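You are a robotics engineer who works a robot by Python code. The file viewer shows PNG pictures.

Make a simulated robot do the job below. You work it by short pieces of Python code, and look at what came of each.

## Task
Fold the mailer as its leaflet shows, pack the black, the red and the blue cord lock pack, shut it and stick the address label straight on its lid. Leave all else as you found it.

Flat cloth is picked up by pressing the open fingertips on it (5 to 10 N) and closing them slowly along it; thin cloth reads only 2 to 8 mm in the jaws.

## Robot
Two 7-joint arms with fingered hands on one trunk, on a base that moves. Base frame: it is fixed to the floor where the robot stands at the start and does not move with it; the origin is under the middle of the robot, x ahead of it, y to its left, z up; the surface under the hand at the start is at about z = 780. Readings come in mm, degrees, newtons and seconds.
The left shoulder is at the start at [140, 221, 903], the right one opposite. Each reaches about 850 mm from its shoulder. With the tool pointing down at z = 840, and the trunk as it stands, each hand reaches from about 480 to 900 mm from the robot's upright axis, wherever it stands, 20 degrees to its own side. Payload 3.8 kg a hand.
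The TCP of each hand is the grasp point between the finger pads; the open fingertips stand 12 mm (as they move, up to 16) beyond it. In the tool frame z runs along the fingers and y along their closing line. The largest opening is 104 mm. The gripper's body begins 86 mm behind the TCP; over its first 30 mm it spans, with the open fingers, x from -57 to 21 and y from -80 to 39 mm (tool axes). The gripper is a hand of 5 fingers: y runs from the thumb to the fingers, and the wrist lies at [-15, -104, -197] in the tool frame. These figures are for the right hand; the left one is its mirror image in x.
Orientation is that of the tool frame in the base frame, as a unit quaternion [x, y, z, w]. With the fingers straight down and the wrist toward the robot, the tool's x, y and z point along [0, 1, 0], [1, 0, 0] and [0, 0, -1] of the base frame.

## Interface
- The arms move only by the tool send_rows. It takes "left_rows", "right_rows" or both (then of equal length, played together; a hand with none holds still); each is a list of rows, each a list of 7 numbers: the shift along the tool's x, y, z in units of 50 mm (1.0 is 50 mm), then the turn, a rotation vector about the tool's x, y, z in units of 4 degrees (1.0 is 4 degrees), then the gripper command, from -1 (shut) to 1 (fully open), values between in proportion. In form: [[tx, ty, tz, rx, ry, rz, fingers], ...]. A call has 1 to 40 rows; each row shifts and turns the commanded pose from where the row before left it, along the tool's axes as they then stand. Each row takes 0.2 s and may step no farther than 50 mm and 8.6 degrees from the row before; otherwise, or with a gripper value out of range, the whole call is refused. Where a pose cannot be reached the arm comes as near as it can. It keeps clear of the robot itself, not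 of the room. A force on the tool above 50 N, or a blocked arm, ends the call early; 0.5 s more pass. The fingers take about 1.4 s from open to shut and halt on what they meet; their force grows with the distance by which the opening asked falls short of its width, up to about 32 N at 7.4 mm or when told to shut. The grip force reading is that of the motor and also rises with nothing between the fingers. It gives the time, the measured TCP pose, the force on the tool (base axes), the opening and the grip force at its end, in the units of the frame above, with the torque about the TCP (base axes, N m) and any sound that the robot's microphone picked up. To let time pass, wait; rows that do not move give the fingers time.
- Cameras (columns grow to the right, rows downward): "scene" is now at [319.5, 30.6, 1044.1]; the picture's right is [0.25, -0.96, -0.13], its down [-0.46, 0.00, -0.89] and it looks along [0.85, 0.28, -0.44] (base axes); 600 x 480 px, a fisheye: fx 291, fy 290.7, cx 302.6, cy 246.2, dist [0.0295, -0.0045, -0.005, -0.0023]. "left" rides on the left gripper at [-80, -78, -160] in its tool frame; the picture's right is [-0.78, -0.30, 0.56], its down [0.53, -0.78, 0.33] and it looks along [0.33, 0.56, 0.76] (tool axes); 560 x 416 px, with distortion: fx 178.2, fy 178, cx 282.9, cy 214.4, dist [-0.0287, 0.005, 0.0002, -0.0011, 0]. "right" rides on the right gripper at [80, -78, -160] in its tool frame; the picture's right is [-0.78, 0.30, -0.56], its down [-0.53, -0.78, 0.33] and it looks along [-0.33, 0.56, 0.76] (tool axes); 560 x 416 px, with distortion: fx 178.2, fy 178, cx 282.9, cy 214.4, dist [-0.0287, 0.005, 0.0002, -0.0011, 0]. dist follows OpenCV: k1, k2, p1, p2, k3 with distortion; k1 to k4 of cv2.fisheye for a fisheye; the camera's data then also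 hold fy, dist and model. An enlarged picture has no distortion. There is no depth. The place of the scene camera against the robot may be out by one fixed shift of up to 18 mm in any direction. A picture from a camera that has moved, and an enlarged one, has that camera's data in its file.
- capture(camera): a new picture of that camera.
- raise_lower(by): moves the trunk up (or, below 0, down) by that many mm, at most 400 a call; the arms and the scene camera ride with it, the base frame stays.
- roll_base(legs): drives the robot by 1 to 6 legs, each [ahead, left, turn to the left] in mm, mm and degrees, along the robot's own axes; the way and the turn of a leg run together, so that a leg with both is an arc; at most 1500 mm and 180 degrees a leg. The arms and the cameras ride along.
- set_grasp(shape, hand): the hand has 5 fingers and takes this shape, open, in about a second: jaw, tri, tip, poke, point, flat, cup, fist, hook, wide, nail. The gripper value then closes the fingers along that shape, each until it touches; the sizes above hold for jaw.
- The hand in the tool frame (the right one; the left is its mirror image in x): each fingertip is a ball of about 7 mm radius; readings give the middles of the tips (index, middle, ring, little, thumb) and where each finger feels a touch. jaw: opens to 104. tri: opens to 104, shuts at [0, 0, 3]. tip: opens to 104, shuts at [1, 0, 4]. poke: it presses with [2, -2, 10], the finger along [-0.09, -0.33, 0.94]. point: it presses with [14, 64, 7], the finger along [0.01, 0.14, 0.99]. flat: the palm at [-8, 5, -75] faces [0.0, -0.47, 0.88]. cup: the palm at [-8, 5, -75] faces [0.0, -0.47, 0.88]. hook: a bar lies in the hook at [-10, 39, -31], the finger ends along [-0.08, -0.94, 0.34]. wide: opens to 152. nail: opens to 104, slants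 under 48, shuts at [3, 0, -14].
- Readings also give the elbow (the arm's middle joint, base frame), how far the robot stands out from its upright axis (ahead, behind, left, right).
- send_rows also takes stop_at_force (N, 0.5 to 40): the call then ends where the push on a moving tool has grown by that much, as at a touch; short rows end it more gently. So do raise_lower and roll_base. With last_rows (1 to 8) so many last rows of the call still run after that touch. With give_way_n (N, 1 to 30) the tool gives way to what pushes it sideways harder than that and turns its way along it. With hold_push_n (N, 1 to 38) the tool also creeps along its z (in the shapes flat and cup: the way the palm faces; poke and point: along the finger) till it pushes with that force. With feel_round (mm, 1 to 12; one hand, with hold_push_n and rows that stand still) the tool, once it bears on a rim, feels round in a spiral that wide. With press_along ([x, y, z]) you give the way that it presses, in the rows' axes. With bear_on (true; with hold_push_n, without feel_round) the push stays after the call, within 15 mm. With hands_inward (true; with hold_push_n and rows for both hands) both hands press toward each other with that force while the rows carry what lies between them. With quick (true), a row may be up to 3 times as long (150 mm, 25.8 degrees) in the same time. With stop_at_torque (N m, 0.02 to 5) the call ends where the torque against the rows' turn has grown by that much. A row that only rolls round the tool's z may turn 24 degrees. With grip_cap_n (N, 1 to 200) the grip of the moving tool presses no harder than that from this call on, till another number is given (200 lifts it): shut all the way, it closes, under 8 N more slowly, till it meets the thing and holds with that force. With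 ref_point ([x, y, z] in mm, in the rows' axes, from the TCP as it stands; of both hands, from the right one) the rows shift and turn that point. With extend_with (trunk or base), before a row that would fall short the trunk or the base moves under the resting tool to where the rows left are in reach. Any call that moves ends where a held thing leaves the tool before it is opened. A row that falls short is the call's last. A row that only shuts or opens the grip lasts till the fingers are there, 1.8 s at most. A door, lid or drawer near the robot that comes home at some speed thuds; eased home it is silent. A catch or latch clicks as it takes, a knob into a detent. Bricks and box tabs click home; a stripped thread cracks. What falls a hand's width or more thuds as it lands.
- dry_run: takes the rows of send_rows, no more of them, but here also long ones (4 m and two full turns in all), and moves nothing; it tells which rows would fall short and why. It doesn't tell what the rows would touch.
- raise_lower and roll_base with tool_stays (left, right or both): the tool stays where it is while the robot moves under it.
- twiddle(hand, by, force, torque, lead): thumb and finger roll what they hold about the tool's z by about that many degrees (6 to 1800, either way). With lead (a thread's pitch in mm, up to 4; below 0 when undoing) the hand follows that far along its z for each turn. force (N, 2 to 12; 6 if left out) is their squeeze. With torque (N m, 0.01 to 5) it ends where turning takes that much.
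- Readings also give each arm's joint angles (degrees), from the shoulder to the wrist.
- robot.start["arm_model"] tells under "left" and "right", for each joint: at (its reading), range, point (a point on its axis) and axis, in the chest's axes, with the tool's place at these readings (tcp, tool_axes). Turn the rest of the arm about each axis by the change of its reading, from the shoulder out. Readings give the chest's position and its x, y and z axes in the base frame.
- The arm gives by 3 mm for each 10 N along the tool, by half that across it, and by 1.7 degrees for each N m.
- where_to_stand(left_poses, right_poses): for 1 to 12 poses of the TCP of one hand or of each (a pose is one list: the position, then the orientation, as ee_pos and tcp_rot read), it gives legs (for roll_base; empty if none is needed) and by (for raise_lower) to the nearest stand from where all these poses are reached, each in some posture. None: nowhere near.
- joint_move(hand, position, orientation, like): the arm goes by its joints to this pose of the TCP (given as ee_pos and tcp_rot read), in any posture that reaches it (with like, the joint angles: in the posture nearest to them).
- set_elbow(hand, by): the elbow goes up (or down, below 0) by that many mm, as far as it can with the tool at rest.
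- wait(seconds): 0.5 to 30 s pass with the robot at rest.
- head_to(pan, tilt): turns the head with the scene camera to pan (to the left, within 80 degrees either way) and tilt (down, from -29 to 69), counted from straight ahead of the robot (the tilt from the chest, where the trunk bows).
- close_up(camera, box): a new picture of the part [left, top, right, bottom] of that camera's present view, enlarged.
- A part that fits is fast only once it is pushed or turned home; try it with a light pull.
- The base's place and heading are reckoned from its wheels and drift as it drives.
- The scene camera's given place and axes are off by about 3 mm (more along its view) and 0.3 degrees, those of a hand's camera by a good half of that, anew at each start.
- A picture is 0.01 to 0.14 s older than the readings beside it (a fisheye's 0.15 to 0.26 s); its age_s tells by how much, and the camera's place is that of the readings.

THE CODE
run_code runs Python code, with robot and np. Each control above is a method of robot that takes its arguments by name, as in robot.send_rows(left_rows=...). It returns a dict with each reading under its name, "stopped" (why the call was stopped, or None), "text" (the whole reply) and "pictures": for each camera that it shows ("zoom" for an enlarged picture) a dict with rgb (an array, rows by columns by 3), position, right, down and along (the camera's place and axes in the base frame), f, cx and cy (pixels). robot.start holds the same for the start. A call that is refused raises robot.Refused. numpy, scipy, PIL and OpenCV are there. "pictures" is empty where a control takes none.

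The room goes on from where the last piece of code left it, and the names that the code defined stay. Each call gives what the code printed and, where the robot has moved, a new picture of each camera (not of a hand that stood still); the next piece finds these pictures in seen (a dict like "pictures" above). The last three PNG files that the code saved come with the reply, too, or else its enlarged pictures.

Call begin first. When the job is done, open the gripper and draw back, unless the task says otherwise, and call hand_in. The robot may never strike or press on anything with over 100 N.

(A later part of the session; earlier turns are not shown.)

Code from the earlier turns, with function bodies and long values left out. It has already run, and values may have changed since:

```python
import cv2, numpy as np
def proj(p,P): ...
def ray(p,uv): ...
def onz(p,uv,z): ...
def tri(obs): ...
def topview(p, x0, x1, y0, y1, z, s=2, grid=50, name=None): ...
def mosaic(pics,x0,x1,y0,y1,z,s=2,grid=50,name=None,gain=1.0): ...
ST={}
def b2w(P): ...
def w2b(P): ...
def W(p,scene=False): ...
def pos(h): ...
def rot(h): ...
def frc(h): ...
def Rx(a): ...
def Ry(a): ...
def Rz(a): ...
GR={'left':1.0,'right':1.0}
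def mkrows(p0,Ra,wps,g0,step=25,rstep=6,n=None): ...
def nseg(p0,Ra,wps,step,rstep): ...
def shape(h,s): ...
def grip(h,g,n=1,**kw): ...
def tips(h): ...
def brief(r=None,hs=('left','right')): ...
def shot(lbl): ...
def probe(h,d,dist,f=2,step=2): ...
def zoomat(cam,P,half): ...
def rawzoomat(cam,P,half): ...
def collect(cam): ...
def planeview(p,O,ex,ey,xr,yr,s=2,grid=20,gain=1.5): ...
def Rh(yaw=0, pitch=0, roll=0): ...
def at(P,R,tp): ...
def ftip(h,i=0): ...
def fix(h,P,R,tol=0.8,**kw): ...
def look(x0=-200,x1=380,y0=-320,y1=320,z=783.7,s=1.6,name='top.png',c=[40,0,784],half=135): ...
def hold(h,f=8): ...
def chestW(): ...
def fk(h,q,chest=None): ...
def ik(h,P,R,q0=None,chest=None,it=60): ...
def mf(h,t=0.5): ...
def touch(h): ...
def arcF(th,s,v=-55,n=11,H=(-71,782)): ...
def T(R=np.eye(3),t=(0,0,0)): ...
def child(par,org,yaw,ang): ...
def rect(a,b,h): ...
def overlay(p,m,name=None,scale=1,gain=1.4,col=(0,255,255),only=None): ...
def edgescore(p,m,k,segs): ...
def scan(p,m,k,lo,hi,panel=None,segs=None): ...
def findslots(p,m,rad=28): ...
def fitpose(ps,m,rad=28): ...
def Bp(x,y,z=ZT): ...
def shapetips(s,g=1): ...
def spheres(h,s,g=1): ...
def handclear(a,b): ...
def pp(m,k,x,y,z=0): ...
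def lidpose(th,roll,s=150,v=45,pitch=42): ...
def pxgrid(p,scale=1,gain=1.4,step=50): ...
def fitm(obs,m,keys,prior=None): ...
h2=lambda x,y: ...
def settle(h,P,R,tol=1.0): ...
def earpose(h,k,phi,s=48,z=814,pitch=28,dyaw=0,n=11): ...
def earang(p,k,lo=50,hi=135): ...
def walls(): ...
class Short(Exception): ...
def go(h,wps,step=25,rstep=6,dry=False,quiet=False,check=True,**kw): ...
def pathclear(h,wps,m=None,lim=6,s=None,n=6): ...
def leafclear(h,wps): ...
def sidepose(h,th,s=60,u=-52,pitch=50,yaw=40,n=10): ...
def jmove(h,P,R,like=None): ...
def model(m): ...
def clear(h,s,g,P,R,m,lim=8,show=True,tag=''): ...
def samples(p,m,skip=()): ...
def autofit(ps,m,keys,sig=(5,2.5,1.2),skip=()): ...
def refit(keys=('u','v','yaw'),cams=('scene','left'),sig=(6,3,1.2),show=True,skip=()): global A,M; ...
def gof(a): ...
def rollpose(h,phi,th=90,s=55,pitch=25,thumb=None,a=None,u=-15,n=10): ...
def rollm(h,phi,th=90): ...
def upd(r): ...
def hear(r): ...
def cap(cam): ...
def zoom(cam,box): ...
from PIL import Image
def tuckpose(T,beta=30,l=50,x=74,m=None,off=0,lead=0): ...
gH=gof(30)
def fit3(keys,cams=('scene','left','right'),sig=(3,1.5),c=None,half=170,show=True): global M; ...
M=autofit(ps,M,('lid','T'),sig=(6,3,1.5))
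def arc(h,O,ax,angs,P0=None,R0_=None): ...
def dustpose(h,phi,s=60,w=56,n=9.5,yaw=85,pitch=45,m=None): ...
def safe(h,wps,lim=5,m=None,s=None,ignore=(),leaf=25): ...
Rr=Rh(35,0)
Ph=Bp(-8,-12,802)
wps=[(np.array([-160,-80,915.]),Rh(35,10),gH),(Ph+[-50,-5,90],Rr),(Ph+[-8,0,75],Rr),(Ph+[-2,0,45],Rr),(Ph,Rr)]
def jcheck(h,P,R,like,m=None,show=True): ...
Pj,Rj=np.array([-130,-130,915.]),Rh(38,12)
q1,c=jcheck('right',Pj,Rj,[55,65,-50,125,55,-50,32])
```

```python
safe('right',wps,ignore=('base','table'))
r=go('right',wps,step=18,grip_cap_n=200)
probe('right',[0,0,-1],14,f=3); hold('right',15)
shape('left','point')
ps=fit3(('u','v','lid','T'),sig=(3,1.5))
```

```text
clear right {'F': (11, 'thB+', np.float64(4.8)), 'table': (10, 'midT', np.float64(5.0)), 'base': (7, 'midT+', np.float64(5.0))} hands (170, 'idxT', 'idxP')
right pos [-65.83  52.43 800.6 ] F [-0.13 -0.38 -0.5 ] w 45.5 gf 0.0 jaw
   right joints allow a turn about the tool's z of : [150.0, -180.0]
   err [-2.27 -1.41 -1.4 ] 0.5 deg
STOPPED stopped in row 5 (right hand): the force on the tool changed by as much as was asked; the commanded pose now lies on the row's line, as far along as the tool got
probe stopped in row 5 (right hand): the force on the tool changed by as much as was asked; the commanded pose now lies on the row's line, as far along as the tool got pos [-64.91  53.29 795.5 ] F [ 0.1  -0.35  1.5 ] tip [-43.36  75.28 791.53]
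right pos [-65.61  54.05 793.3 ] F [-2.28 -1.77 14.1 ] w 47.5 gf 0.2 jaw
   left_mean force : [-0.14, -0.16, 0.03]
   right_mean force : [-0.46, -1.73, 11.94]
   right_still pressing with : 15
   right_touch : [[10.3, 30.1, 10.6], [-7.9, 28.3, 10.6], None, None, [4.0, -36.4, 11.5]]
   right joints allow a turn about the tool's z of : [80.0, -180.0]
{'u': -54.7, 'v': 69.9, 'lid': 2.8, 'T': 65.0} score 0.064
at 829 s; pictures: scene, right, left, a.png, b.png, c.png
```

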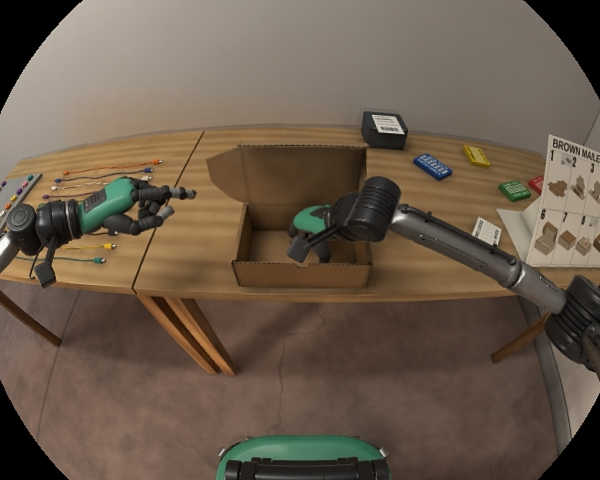

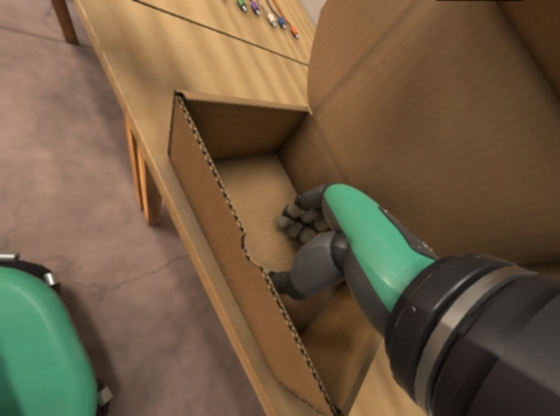

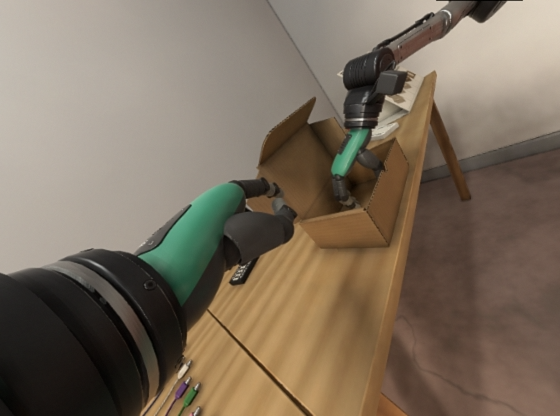

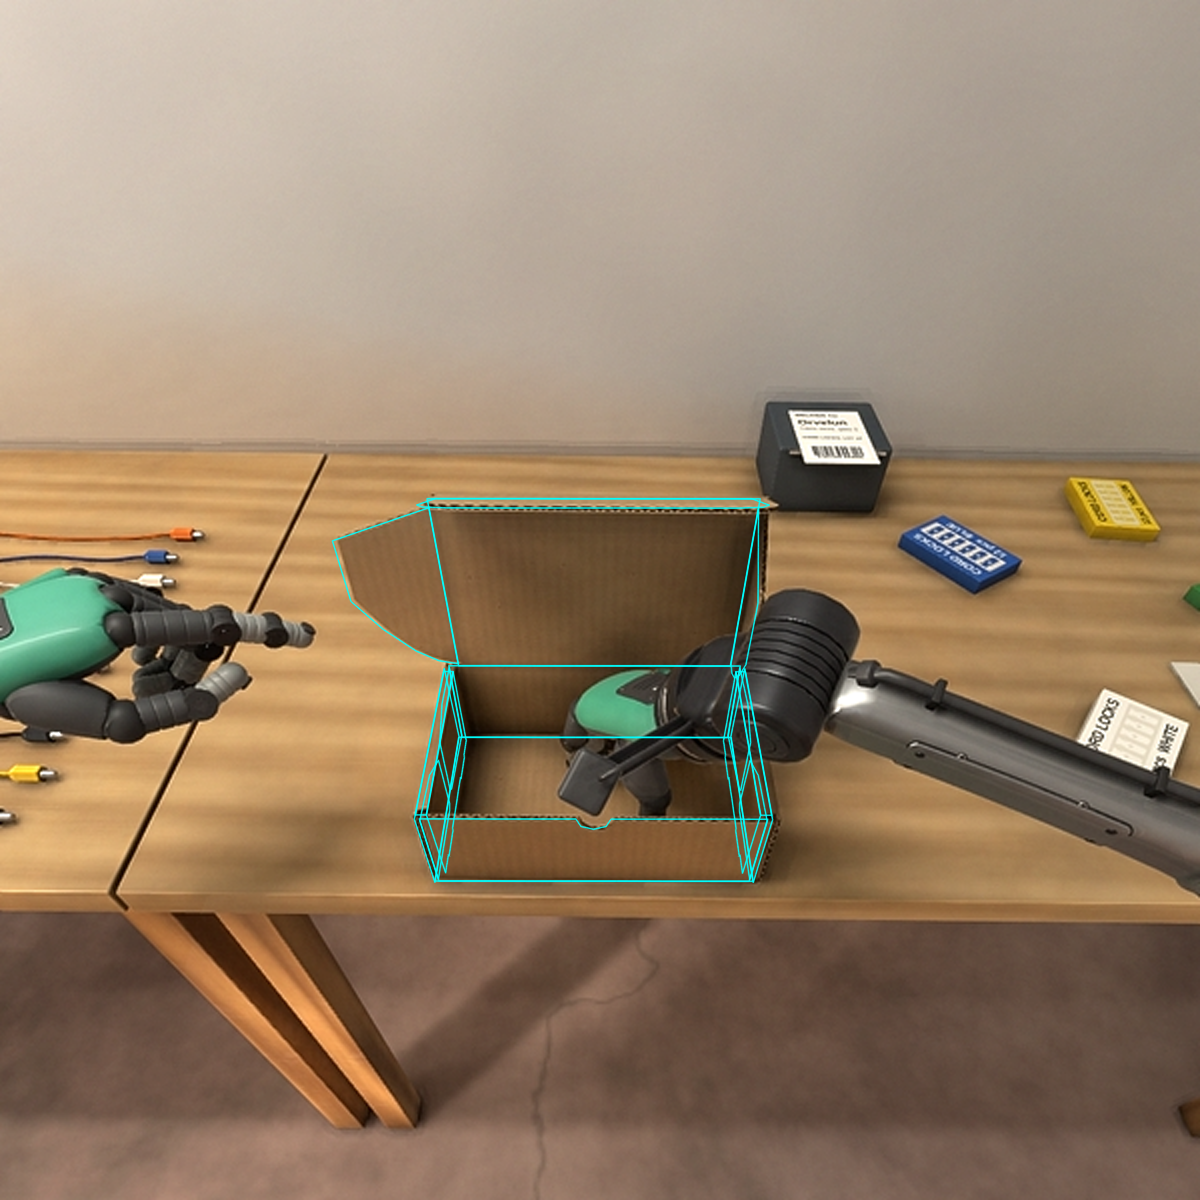

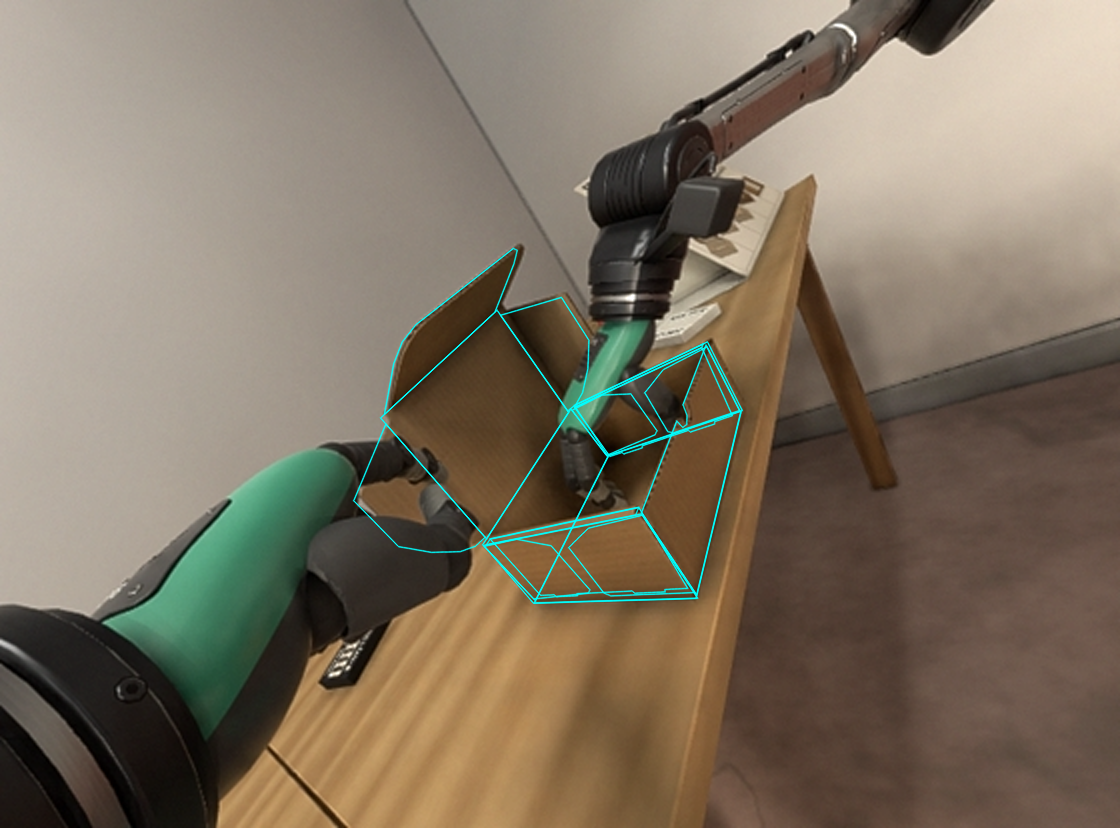

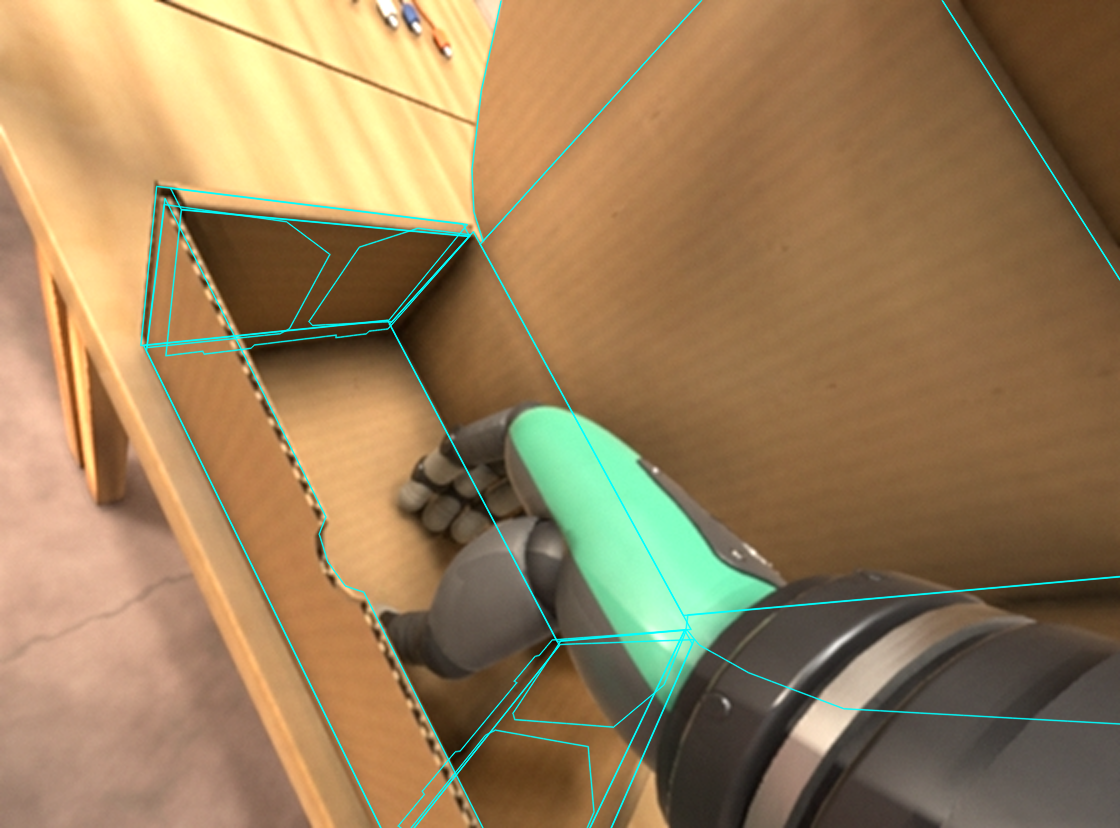

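```python
M.update(v=68.3,u=-55)
P0,R0_=dustpose('left',0,yaw=73,w=54,n=22)
Pout=P0+np.array([0,38,12])
wps=[(np.array([-30,335,900.]),R0_),(Pout,R0_),(P0,R0_)]
safe('left',wps)
M0={**M,'lid':0}
arc1=[dustpose('left',p,yaw=73-p*0.1,w=54,m=M0) for p in range(0,71,10)]
arc2=[dustpose('left',p,yaw=73-p*0.1,w=54,m=M0) for p in range(80,125,10)]
if go('left',wps+arc1+arc2,dry=True):
    r=go('left',wps,step=18)
    Fi=np.linalg.inv(model(M)[0]['DL']); print(tips('left')[0]@Fi[:3,:3].T+Fi[:3,3])
    r=go('left',arc1,step=7)
    M['DL']=52; M['lid']=14
    ps=fit3(('lid','DL'),cams=('scene','left','right'),c=Bp(40,100,920),half=110,sig=(8,4,1.5))
    Fi=np.linalg.inv(model(M)[0]['DL']); print(tips('left')[0]@Fi[:3,:3].T+Fi[:3,3])
```

```text
clear left {'DL': (10, 'idxM-', np.float64(3.0))} hands (160, 'idxT', 'idxP')
every row is in reach
left pos [ 44.4 270.7 870. ] F [-0.19 -0.25 -0.2 ] w 95.9 gf 0.0 point
   right_still pressing with : 15
   right_touch : [[9.6, 32.5, 12.4], None, None, None, [3.3, -33.0, 11.2]]
   left joints allow a turn about the tool's z of : [30.0, -60.0]
   err [ 1.25  0.27 -0.5 ] 0.4 deg
[ 59.14  54.88 -23.28]
left pos [-28.22 244.38 872.6 ] F [ 1.61  3.57 -1.3 ] w 0.1 gf 0.0 point
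   left_touch : [[-19.4, 67.6, 6.1], None, None, None, None]
   right_still pressing with : 15
   right_touch : [[10.1, 31.1, 11.6], None, None, None, [4.2, -29.3, 11.6]]
   left joints allow a turn about the tool's z of : [120.0, -40.0]
   err [ 0.9   0.5  -1.54] 0.8 deg
{'lid': 12.2, 'DL': 60.8} score 0.051
[67.45 43.19 -9.41]
at 836 s; pictures: scene, right, left, a.png, b.png, c.png
```

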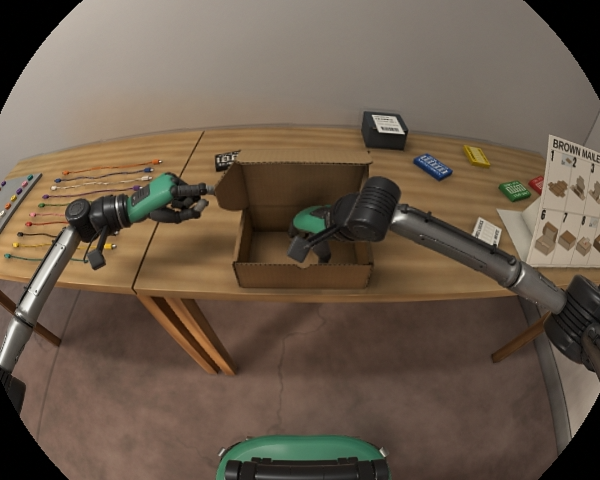

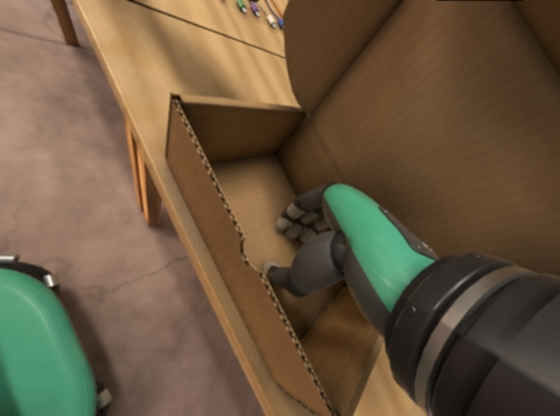

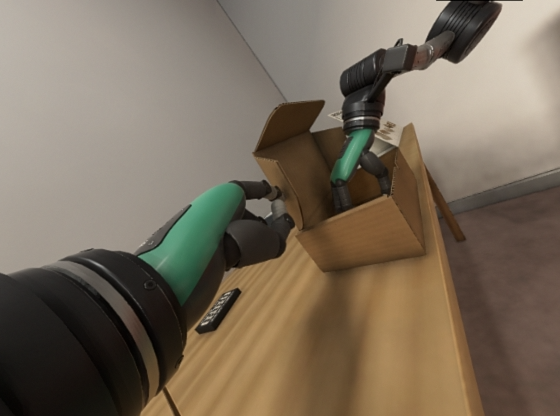

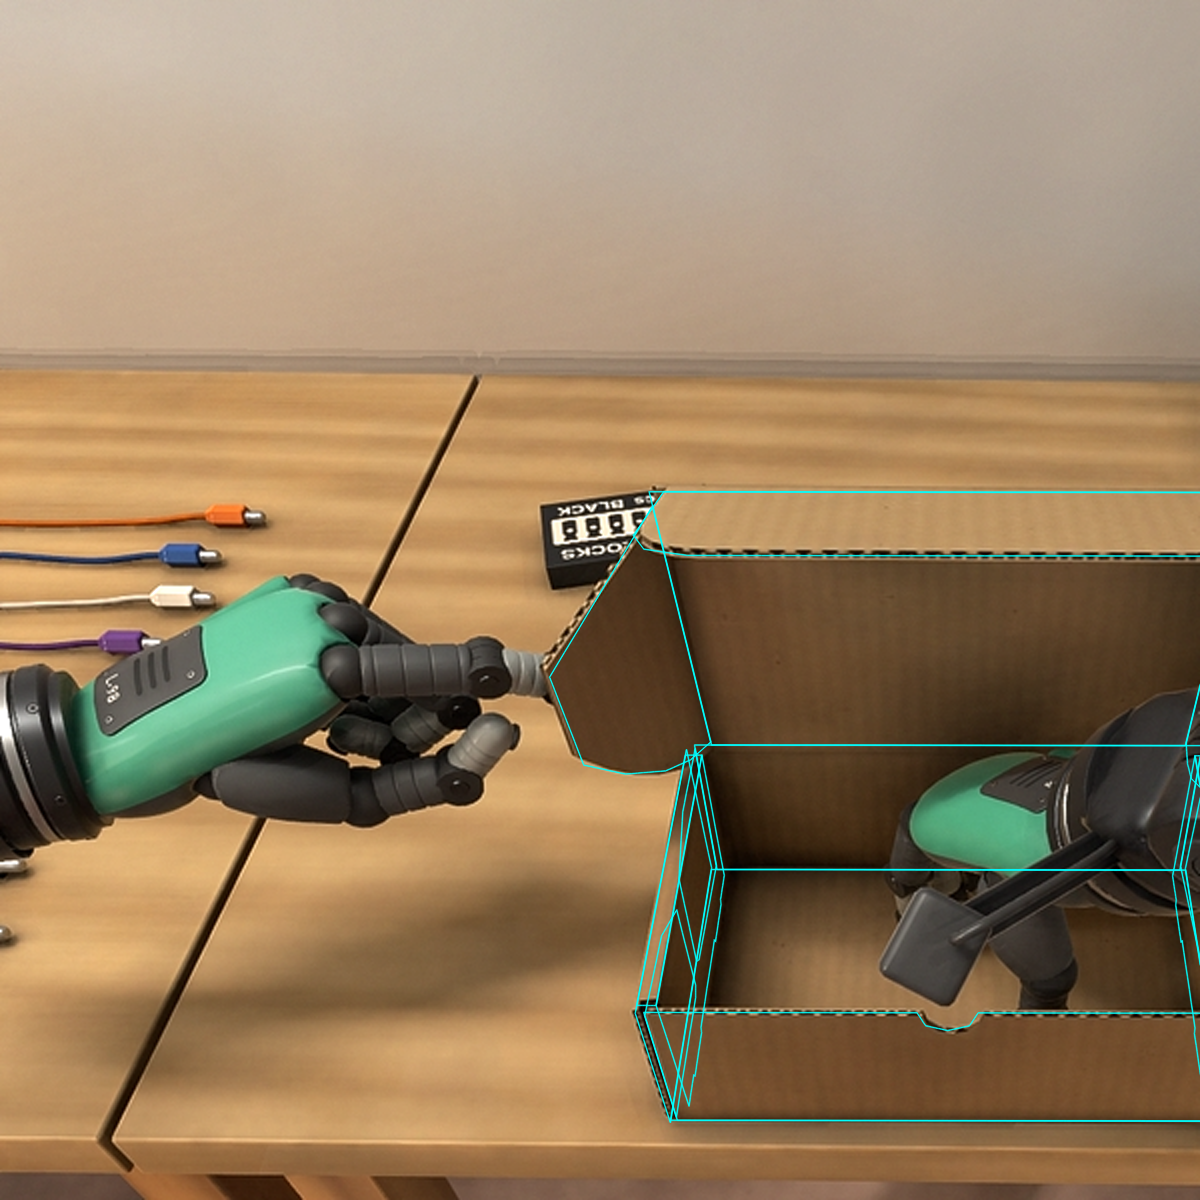

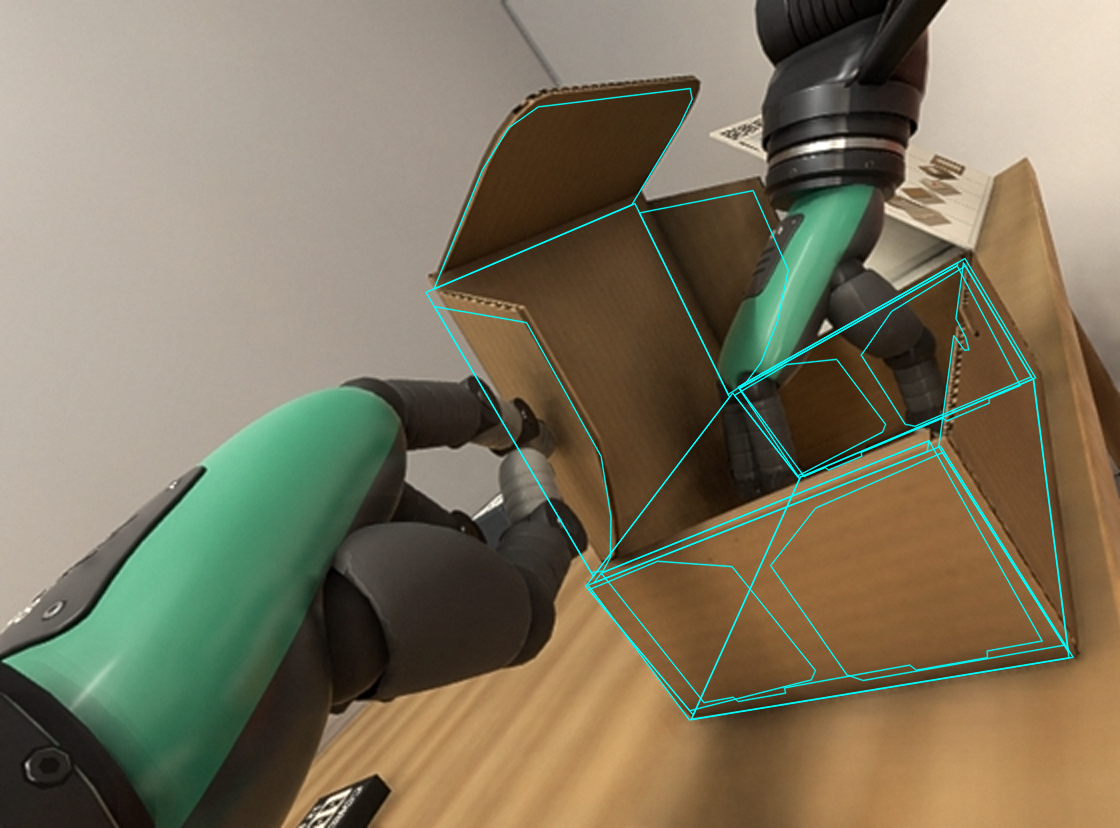

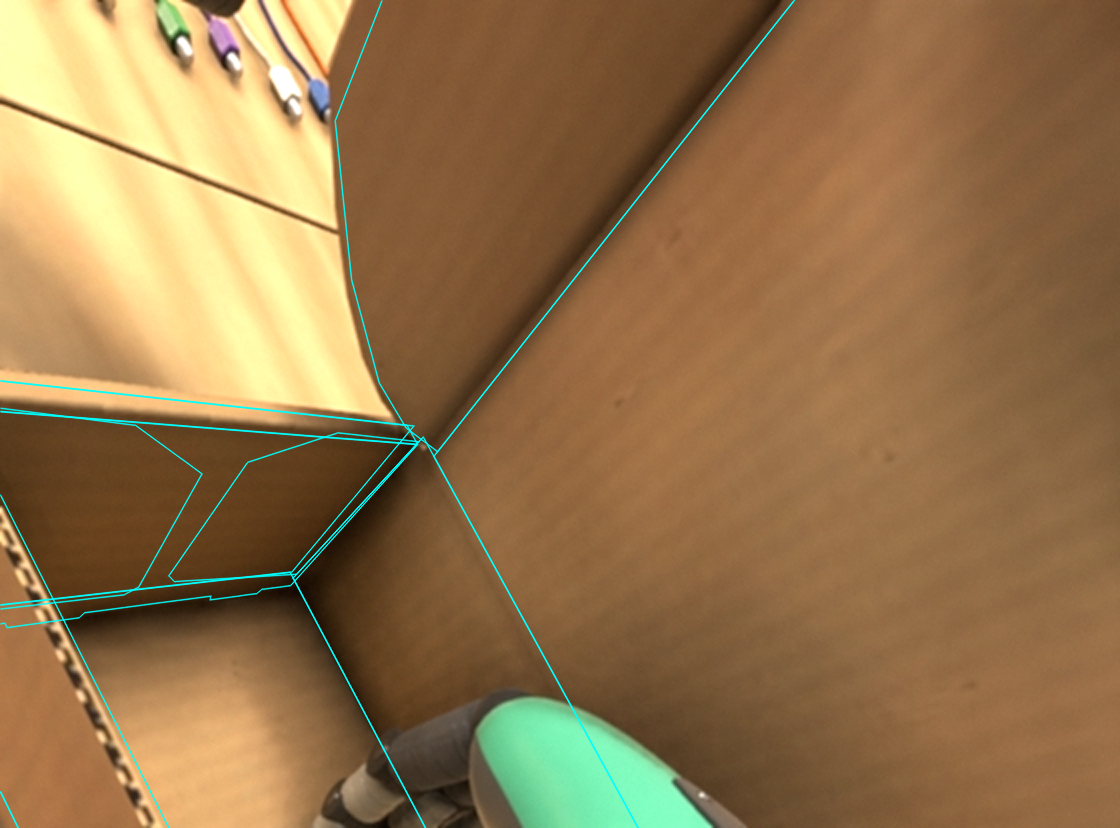

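```python
dl=lambda p:dustpose('left',p,yaw=73-p*0.1,w=53,m=M0)
r=go('left',[dl(p) for p in (80,90,100,110,117,123)],step=6)
print(mf('left',6))
M['DL']=127; M['lid']=4
ps=fit3(('lid','DL'),cams=('scene','left','right'),c=Bp(40,100,920),half=110,sig=(4,1.5),show=False)
r=go('left',[dl(p) for p in (112,100,88,76)],step=8)
M['DL']=95; M['lid']=3
ps=fit3(('lid','DL'),cams=('scene','left','right'),c=Bp(40,100,920),half=110,sig=(3,1.5))
```

```text
left pos [-36.35 196.18 877.4 ] F [-1.46  2.91  0.1 ] w 0.1 gf 0.0 point
   left_touch : [[-10.9, 69.8, 5.0], None, None, None, None]
   right_still pressing with : 15
   right_touch : [[10.0, 28.9, 11.9], [-7.5, 27.7, 10.9], None, None, [3.7, -26.1, 11.0]]
   left joints allow a turn about the tool's z of : [140.0, -20.0]
   err [-0.59  1.27  3.11] 0.5 deg
[-0.73  1.62  0.41]
{'lid': 4.0, 'DL': 127.5} score 0.051
left pos [-31.89 235.58 873.6 ] F [-0.22 -0.98 -0.8 ] w 0.0 gf 0.1 point
   right_still pressing with : 15
   right_touch : [[10.8, 28.8, 11.2], [-7.5, 28.0, 10.9], None, None, [4.8, -25.8, 11.4]]
   left joints allow a turn about the tool's z of : [130.0, -40.0]
   err [-0.62 -2.88 -0.65] 0.3 deg
{'lid': 6.8, 'DL': 99.5} score 0.052
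at 847 s; pictures: scene, left, a.png, b.png, c.png
```

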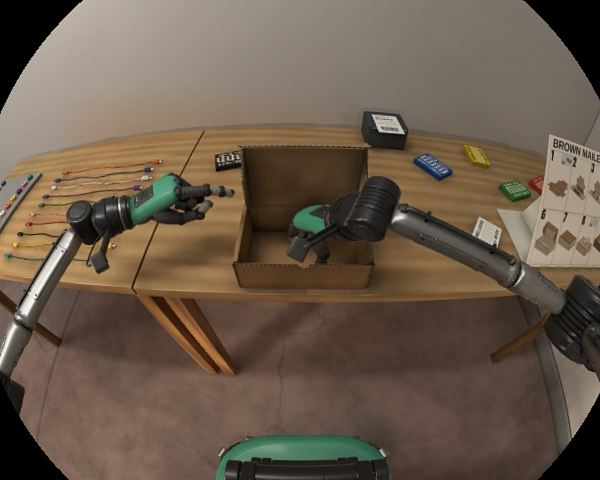

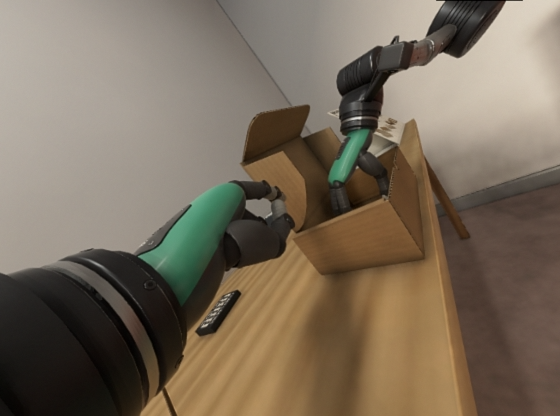

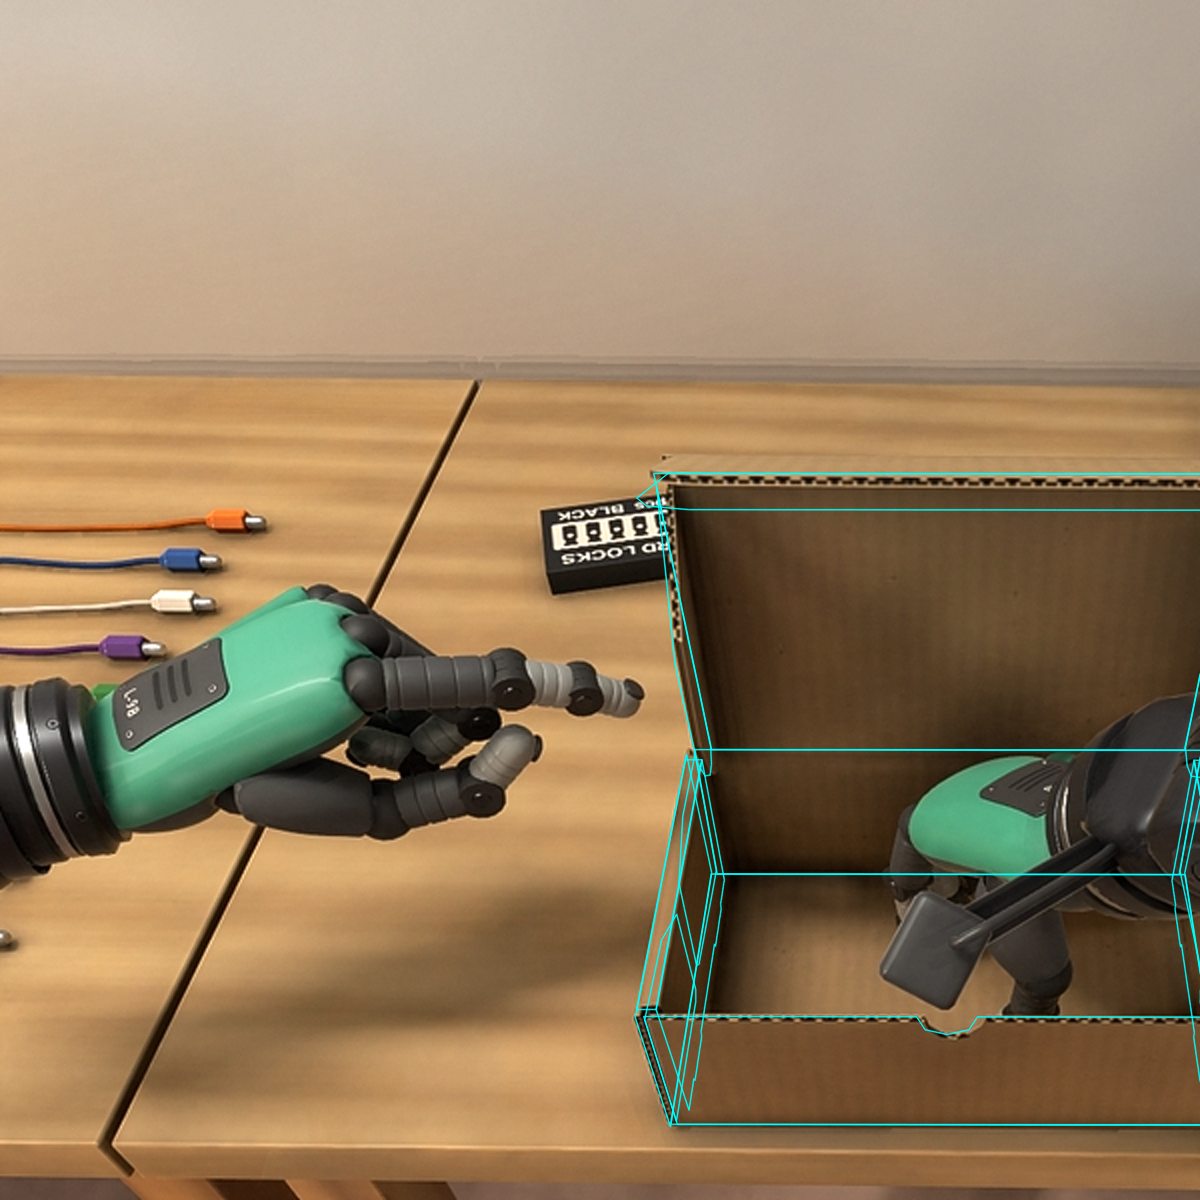

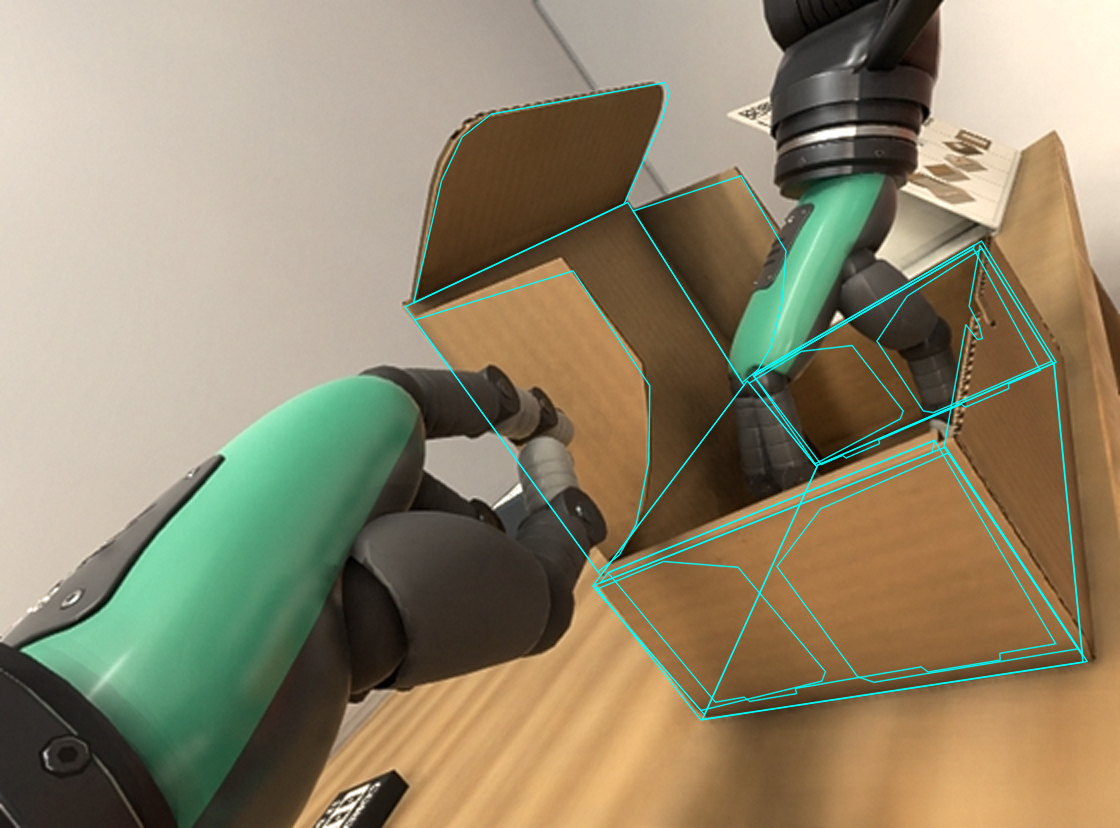

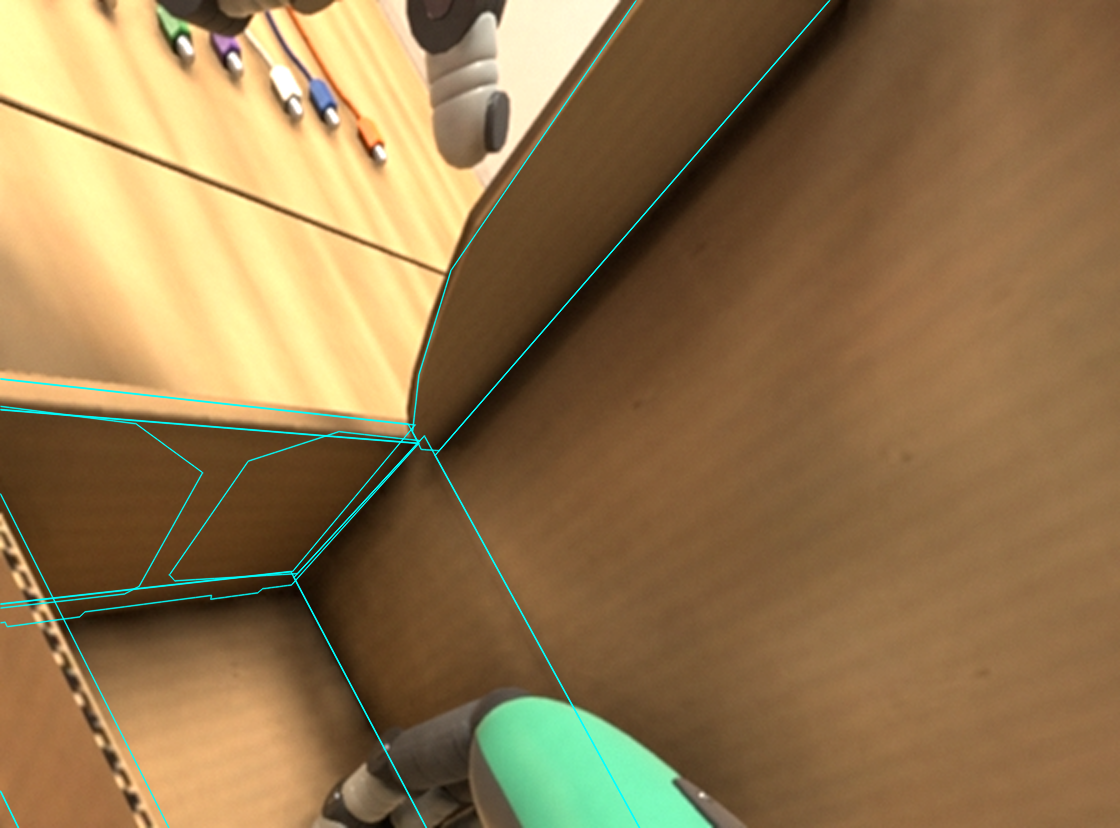

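```python
M.update(lid=3.5,DL=98,u=-56.5,v=66.5)
wps=[(pos('left')+[0,50,25],rot('left')),(np.array([0,320,930.]),Rh(-40,30))]
safe('left',wps); r=go('left',wps,step=20)
p=pos('right'); Rr=rot('right')
wps=[(p+[-2,0,50],Rr),(p+[-8,0,82],Rr),(p+[-50,-5,100],Rr),(np.array([-160,-80,915.]),Rh(35,10))]
safe('right',wps,ignore=('base','table')); r=go('right',wps,step=18)
shape('left','jaw')
ps=fit3(('u','v','yaw','lid'),sig=(3,1.5),show=False); overlay(ps[0],M,'a.png',2)
zs=zoomat('scene',[270,255,790],70); zl=zoomat('left',[270,255,790],80)
Image.fromarray(zs['rgb']).resize((1200,1200),Image.LANCZOS).save('b.png'); Image.fromarray(zl['rgb']).resize((zl['rgb'].shape[1]*2,zl['rgb'].shape[0]*2),Image.LANCZOS).save('c.png')
```

```text
clear left {} hands (114, 'idxT', 'idxP')
left pos [ -0.73 321.65 929.  ] F [0.03 0.09 0.4 ] w 0.0 gf 0.0 point
   right_still pressing with : 15
   right_touch : [[10.1, 29.9, 10.4], [-8.2, 28.1, 11.1], None, None, [4.1, -26.0, 10.8]]
   left joints allow a turn about the tool's z of : [160.0, 0.0]
   err [-0.73  1.65 -1.  ] 0.2 deg
clear right {'table': (10, 'midT', np.float64(0.2)), 'base': (7, 'midT+', np.float64(0.2)), 'F': (12, 'thB+', np.float64(0.3))} hands (194, 'idxT', 'idxP')
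STOPPED: stopped in row 3 (right hand): the held thing left the tool; the commanded pose is now the measured one
right pos [-65.17  52.85 800.3 ] F [ 0.16 -0.47 -1.2 ] w 46.4 gf 0.0 jaw
   right joints allow a turn about the tool's z of : [150.0, -180.0]
   stopped in row 3 (right hand) : the held thing left the tool; the commanded pose is now the measured one
   err [  94.83  132.85 -114.7 ] 10.5 deg
{'u': -58.4, 'v': 68.4, 'yaw': -0.8, 'lid': 4.2} score 0.054
at 854 s; pictures: scene, right, left, a.png, b.png, c.png
```

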